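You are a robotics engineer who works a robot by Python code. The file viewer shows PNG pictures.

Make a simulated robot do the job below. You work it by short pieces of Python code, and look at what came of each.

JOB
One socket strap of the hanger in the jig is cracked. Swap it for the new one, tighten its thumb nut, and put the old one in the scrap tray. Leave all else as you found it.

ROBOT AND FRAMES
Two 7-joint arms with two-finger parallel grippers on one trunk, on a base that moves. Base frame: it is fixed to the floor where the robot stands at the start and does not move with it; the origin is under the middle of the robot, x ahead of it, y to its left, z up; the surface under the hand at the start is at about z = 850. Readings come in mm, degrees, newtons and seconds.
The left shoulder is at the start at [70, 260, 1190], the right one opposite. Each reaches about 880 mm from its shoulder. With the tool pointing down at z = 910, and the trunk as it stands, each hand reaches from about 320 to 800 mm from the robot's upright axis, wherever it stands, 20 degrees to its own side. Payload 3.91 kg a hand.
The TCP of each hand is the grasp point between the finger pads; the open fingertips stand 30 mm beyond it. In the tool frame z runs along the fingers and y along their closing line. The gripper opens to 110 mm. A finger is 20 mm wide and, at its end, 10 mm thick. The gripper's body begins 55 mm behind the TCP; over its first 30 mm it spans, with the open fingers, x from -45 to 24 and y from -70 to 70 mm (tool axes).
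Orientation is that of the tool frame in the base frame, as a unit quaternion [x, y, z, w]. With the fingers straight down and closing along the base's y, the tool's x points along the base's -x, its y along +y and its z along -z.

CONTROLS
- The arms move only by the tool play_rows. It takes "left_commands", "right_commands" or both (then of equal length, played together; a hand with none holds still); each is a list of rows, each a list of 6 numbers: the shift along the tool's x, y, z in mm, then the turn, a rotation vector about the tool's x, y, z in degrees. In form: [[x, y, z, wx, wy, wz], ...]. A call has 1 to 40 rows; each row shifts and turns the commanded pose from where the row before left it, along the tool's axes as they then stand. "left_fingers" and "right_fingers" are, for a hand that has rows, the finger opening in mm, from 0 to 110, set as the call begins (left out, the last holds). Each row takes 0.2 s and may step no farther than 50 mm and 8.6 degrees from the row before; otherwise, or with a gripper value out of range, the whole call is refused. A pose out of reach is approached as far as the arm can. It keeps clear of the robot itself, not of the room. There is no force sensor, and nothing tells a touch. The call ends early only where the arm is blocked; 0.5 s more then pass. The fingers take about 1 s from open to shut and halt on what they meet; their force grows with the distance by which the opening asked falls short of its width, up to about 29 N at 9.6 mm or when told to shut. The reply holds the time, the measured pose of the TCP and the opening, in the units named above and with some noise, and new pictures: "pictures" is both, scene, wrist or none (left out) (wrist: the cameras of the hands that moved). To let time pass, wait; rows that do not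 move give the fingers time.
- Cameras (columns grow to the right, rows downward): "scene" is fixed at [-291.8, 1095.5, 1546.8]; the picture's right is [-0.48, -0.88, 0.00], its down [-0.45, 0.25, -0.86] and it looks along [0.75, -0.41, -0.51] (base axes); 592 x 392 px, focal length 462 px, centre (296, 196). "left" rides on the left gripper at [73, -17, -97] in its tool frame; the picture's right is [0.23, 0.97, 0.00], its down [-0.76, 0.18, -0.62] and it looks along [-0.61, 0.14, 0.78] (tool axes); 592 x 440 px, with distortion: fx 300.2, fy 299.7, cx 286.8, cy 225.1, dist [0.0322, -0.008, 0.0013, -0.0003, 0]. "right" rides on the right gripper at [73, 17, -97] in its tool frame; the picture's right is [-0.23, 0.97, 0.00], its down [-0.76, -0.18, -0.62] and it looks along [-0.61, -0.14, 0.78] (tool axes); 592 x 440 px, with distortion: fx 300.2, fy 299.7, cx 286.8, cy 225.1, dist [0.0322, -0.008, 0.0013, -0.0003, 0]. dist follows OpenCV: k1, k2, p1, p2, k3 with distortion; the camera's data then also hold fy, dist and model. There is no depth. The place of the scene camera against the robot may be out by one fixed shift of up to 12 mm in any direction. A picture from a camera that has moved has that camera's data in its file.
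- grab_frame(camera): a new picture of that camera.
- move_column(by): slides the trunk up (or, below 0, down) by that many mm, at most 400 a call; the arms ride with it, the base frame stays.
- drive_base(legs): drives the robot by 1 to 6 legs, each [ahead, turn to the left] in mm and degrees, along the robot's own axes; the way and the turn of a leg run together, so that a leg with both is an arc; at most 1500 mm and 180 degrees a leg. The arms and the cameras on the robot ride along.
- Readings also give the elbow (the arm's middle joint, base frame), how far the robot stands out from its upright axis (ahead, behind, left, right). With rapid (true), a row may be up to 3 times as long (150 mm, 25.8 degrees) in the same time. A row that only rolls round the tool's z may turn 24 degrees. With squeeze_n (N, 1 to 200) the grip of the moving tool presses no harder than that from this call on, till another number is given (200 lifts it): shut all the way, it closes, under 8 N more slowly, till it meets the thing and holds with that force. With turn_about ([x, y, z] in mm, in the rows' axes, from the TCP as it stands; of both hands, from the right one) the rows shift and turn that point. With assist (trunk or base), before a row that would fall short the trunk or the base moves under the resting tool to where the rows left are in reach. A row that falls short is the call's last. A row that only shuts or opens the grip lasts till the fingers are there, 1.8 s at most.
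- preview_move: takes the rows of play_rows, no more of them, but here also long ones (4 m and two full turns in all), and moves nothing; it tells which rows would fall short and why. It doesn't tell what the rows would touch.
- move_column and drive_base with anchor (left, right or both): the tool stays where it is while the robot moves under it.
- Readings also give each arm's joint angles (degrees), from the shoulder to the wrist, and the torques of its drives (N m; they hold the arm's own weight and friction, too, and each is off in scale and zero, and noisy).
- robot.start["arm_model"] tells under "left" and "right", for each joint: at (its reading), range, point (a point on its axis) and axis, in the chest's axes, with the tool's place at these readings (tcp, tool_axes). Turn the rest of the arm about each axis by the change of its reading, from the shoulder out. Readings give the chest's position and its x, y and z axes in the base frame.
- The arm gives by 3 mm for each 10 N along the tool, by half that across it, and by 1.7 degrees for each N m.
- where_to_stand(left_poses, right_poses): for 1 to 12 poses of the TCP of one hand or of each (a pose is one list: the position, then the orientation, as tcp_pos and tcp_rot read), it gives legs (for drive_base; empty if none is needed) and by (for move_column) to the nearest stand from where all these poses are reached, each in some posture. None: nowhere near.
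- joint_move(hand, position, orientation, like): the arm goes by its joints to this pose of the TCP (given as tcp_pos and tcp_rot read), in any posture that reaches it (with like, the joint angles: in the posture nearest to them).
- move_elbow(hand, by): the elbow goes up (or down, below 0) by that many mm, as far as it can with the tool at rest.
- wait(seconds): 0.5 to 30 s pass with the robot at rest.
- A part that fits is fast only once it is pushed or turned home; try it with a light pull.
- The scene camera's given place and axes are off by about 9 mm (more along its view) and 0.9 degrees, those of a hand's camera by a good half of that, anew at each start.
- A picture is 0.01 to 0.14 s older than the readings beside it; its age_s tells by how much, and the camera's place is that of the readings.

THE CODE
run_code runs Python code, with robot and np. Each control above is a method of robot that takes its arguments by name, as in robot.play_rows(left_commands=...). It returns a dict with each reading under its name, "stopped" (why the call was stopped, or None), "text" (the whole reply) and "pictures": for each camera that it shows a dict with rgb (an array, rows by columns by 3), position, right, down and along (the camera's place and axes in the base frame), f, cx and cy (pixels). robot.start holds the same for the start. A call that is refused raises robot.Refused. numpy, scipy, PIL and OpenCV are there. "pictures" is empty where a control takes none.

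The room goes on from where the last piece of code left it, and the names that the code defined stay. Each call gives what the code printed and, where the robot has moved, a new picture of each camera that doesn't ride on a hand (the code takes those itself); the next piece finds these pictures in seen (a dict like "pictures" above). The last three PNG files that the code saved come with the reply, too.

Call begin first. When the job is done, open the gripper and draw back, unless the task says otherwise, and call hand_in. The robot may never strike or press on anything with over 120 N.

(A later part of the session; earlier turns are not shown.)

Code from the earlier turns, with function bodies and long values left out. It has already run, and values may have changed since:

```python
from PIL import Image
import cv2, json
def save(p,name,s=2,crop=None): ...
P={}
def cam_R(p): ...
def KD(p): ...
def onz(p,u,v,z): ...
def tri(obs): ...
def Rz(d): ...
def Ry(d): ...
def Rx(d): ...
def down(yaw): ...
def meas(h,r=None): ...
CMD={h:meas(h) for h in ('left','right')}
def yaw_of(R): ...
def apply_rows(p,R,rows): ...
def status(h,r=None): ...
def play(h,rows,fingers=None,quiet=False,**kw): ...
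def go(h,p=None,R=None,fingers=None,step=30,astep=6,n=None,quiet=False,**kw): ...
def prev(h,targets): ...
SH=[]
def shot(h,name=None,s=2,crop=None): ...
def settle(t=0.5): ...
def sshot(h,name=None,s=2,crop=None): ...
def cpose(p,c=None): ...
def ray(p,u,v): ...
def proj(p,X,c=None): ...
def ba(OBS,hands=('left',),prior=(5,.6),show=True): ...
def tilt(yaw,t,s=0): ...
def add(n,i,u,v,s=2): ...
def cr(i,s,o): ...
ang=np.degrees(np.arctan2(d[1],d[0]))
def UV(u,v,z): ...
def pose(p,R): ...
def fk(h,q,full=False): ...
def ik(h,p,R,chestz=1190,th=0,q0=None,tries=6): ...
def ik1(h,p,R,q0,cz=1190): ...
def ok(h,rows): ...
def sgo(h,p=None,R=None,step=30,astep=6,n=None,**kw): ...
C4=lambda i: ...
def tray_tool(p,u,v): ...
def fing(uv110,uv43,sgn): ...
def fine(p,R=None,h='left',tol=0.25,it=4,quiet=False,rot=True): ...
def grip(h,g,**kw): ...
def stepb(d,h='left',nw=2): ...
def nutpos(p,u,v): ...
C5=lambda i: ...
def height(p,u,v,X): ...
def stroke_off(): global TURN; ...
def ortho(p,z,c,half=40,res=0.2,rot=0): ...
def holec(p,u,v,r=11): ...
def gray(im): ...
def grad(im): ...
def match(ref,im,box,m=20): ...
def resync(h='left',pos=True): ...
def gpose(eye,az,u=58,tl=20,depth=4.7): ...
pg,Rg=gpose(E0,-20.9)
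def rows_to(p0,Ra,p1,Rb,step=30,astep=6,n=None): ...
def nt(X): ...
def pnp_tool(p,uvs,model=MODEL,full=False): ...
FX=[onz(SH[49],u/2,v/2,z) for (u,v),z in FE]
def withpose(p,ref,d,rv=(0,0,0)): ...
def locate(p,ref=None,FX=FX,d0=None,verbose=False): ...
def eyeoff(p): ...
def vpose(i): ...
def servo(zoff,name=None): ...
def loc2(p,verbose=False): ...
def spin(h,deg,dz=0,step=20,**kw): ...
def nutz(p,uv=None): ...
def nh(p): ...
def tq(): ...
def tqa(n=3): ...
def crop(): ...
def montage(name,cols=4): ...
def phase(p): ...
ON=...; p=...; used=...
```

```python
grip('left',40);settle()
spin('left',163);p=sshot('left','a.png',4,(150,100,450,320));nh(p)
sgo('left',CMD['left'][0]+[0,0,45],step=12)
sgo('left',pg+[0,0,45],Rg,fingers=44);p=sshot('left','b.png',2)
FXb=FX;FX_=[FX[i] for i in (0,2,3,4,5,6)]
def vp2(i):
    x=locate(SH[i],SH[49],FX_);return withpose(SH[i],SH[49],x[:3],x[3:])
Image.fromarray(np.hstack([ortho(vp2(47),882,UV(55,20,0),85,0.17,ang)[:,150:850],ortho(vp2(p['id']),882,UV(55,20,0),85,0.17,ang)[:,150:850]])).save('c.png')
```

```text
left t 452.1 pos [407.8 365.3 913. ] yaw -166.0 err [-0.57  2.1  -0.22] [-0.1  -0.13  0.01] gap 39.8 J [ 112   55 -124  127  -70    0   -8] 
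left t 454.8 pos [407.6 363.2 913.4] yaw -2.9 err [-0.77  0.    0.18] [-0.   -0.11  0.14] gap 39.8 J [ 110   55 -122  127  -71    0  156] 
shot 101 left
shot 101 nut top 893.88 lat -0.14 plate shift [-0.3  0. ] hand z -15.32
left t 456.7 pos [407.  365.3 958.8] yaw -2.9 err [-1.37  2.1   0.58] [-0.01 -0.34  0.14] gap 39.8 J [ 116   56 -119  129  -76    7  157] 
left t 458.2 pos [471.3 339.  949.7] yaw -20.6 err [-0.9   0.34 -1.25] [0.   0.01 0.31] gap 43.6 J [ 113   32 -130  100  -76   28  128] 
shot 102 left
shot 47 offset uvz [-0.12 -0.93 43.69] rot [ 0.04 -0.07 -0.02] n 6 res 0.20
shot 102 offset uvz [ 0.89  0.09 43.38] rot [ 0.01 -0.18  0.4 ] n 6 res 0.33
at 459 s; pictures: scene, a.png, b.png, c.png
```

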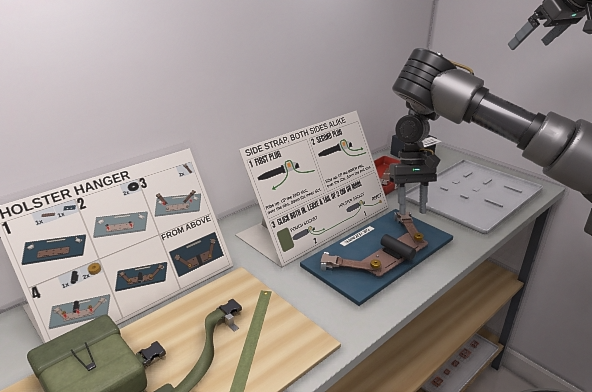

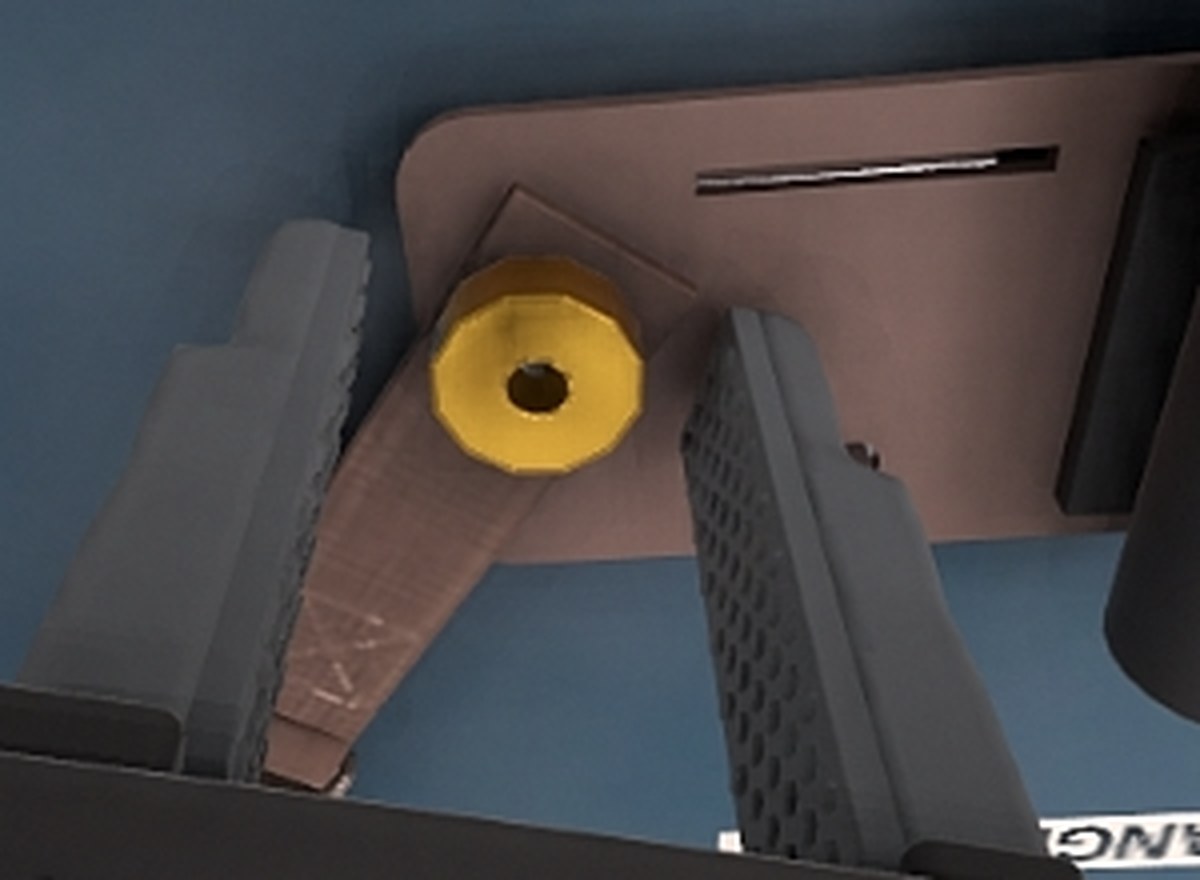

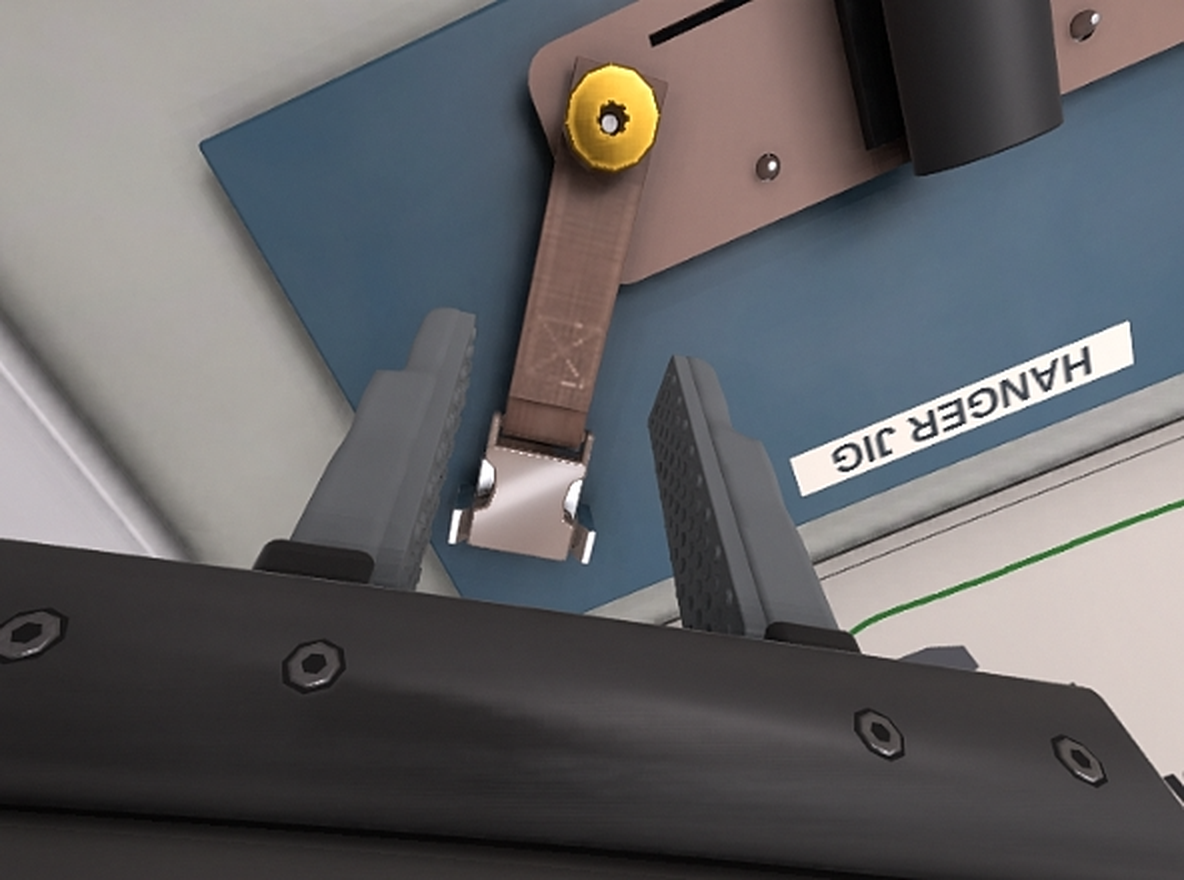

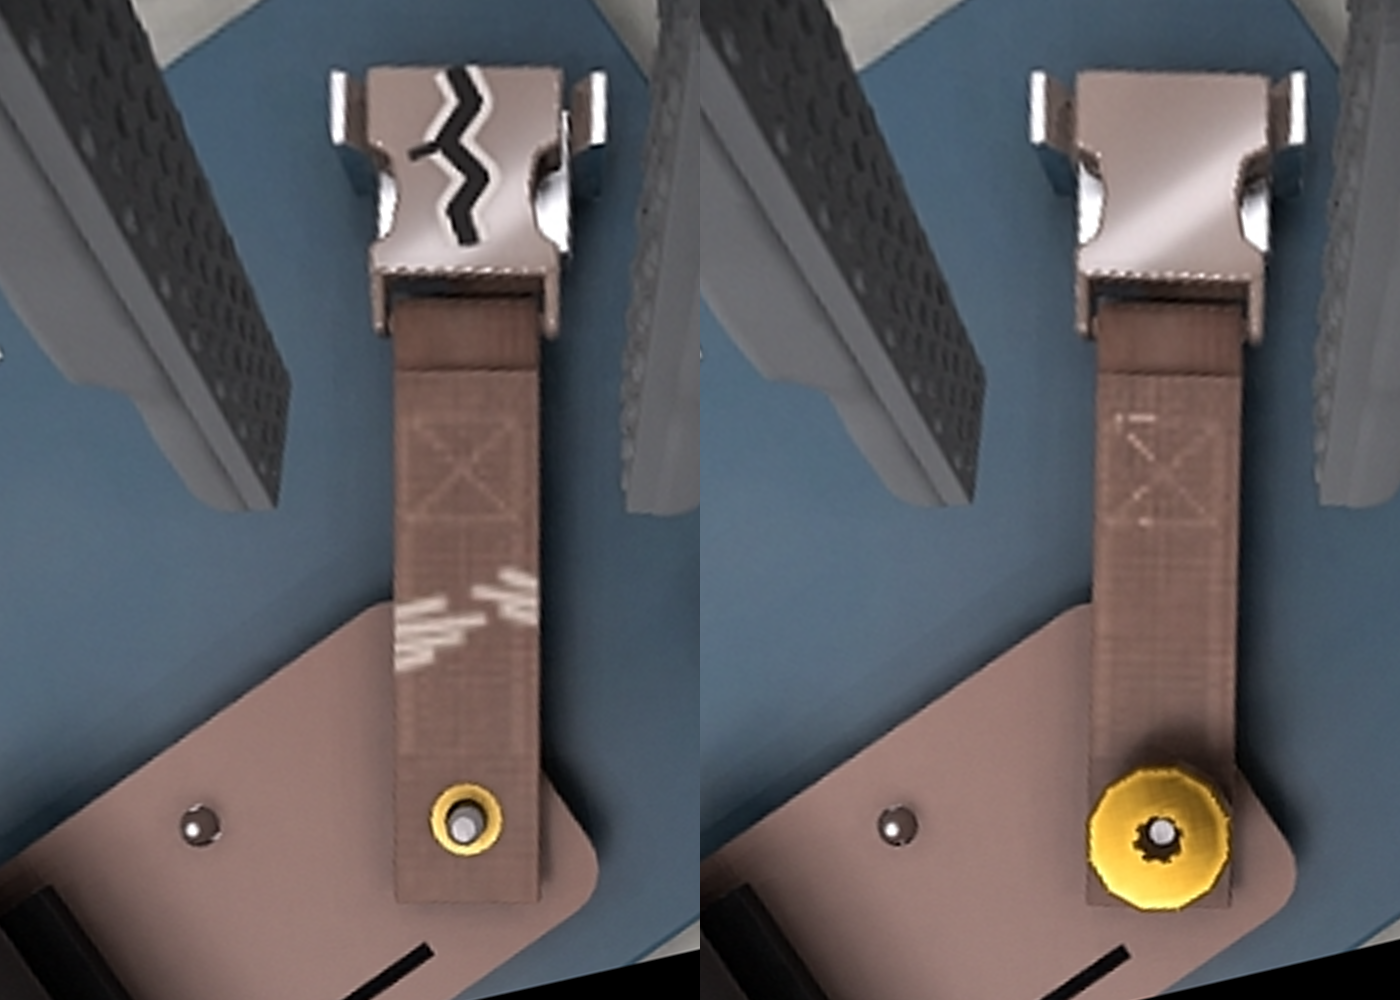

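```python
sgo('left',[450,350,985],tilt(-60,0),fingers=110)
sgo('left',[445,370,965],tilt(-110,-30));p=sshot('left')
def cropim(p,box,s): return np.array(Image.fromarray(np.asarray(p['rgb']).astype(np.uint8)).crop(box).resize(((box[2]-box[0])*s,(box[3]-box[1])*s),Image.LANCZOS))
Image.fromarray(np.vstack([cropim(SH[12],(190,40,490,180),4),cropim(p,(190,40,490,180),4)])).save('a.png')
sgo('left',[420,390,1020],tilt(-60,0))
sgo('left',[380,400,1065],0);p=sshot('left')
Image.fromarray(np.vstack([cropim(SH[1],(100,30,580,250),3),cropim(p,(100,30,580,250),3)])).save('b.png')
s=shot('scene')
Image.fromarray(np.vstack([cropim(P['scene'],(0,100,592,392),2),cropim(s,(0,100,592,392),2)])).save('c.png')
```

```text
left t 460.8 pos [449.2 349.7 985.3] yaw -60.0 err [-0.82 -0.3   0.25] [ 0.02 -0.41 -0.  ] gap 109.7 J [ 124   48 -128  121  -69   13   98] 
left t 463.5 pos [443.9 370.  965.8] yaw -110.4 err [-1.13 -0.01  0.85] [-0.2  -0.3  -0.15] gap 109.7 J [ 114   62 -123  105  -63   35   25] 
shot 103 left
left t 466.4 pos [ 419.   390.3 1021.3] yaw -60.0 err [-0.97  0.31  1.25] [-0.08 -0.36 -0.01] gap 109.7 J [ 130   57 -125  125  -78   16   93] 
left t 469.0 pos [ 379.9  400.2 1065.5] yaw 0.1 err [-0.14  0.23  0.45] [-0.23 -0.46  0.11] gap 109.7 J [ 145   60 -131  132  -80   24  155] 
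shot 104 left
shot 105 scene
at 470 s; pictures: scene, a.png, b.png, c.png
```

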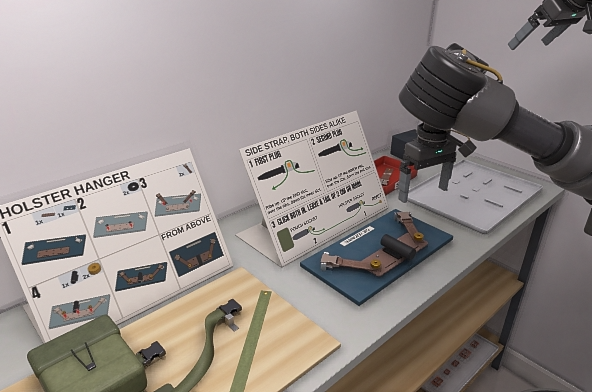

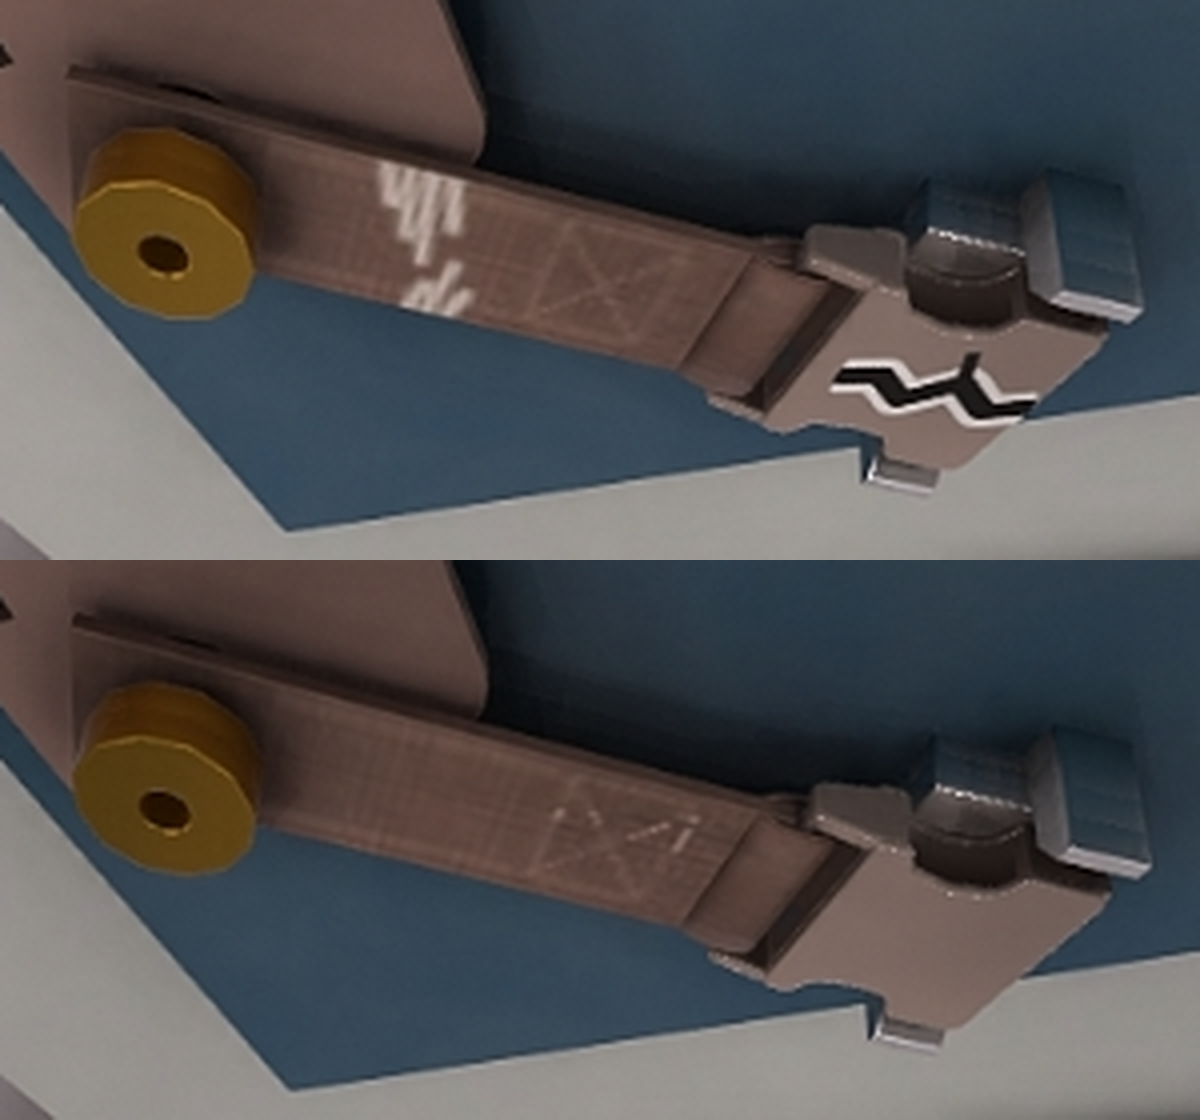

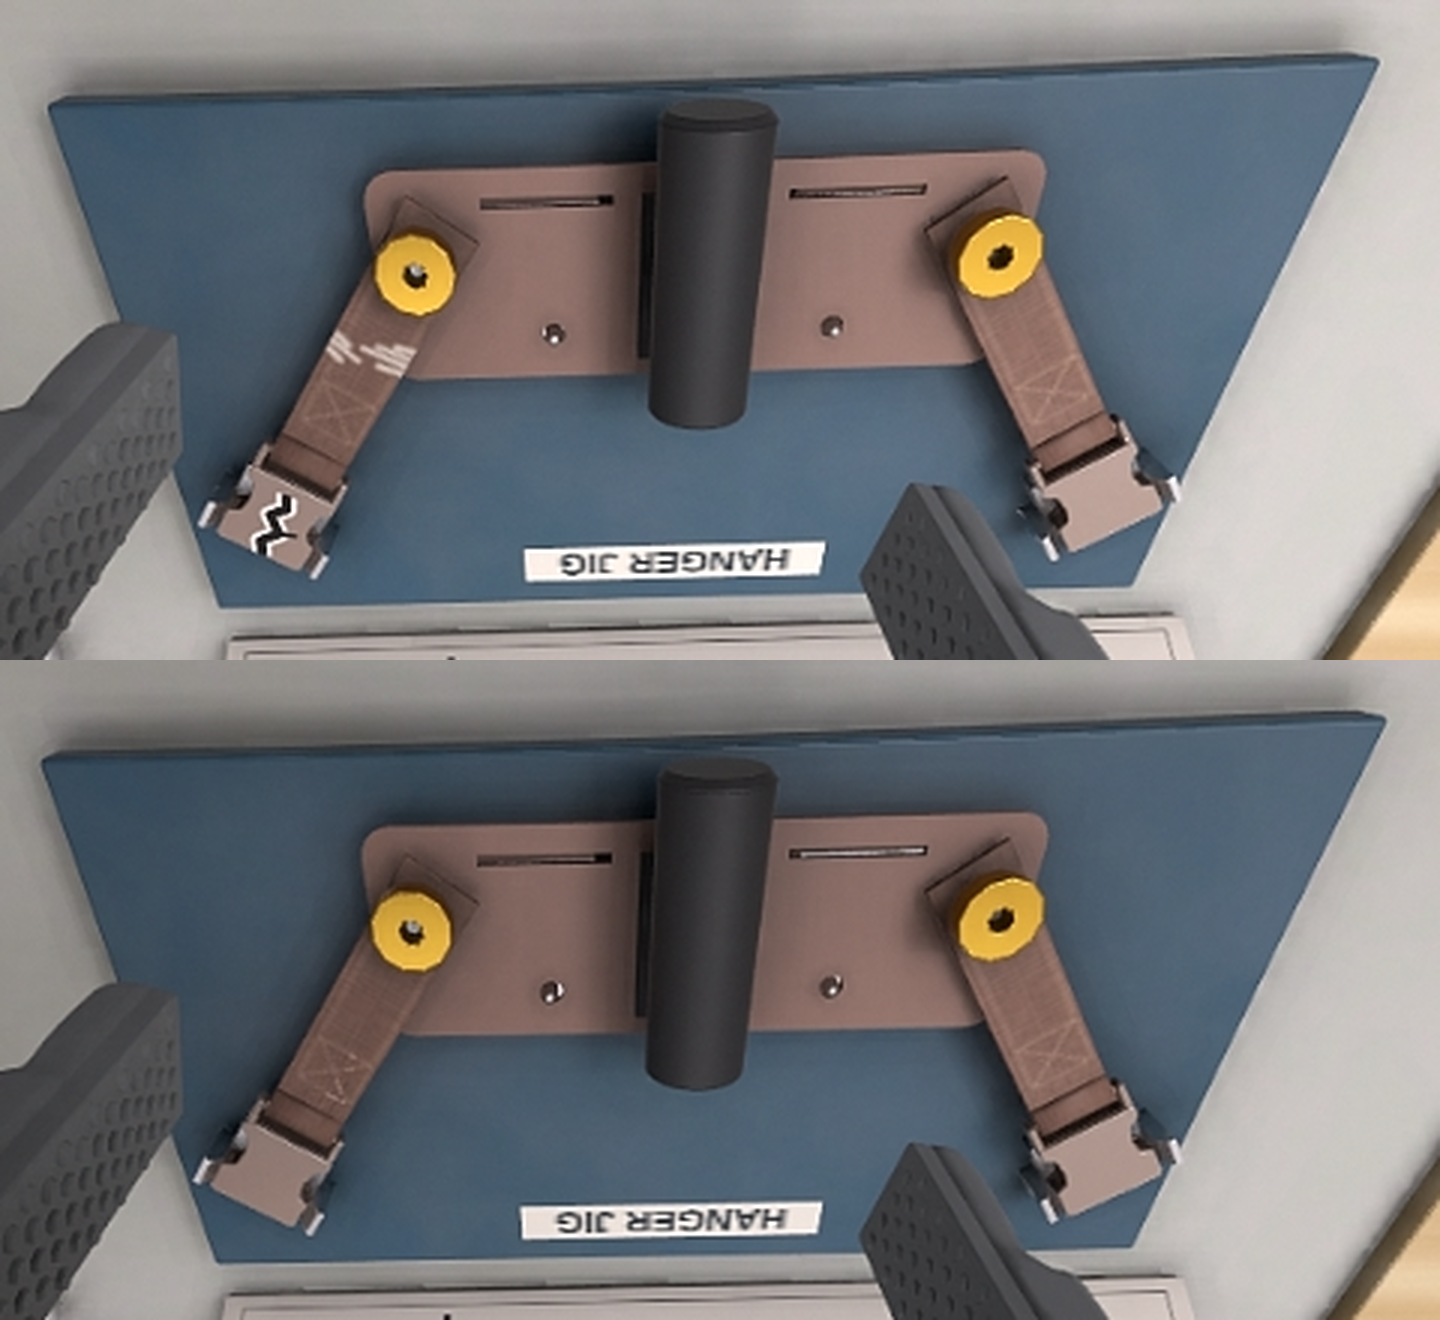

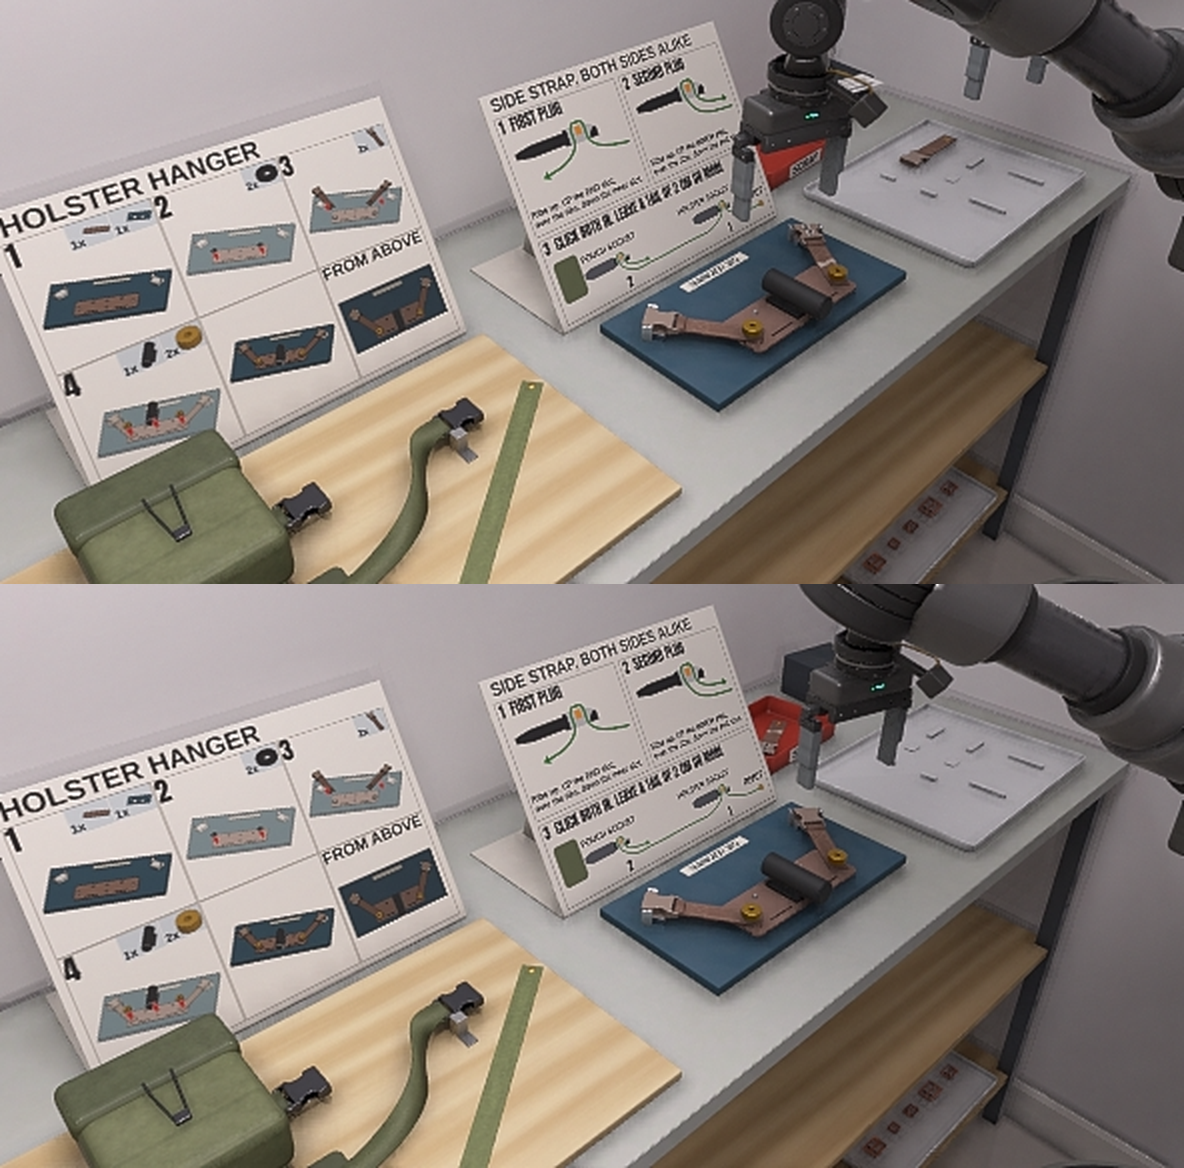

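Request:
hand_in()

```text
Handed in.
```

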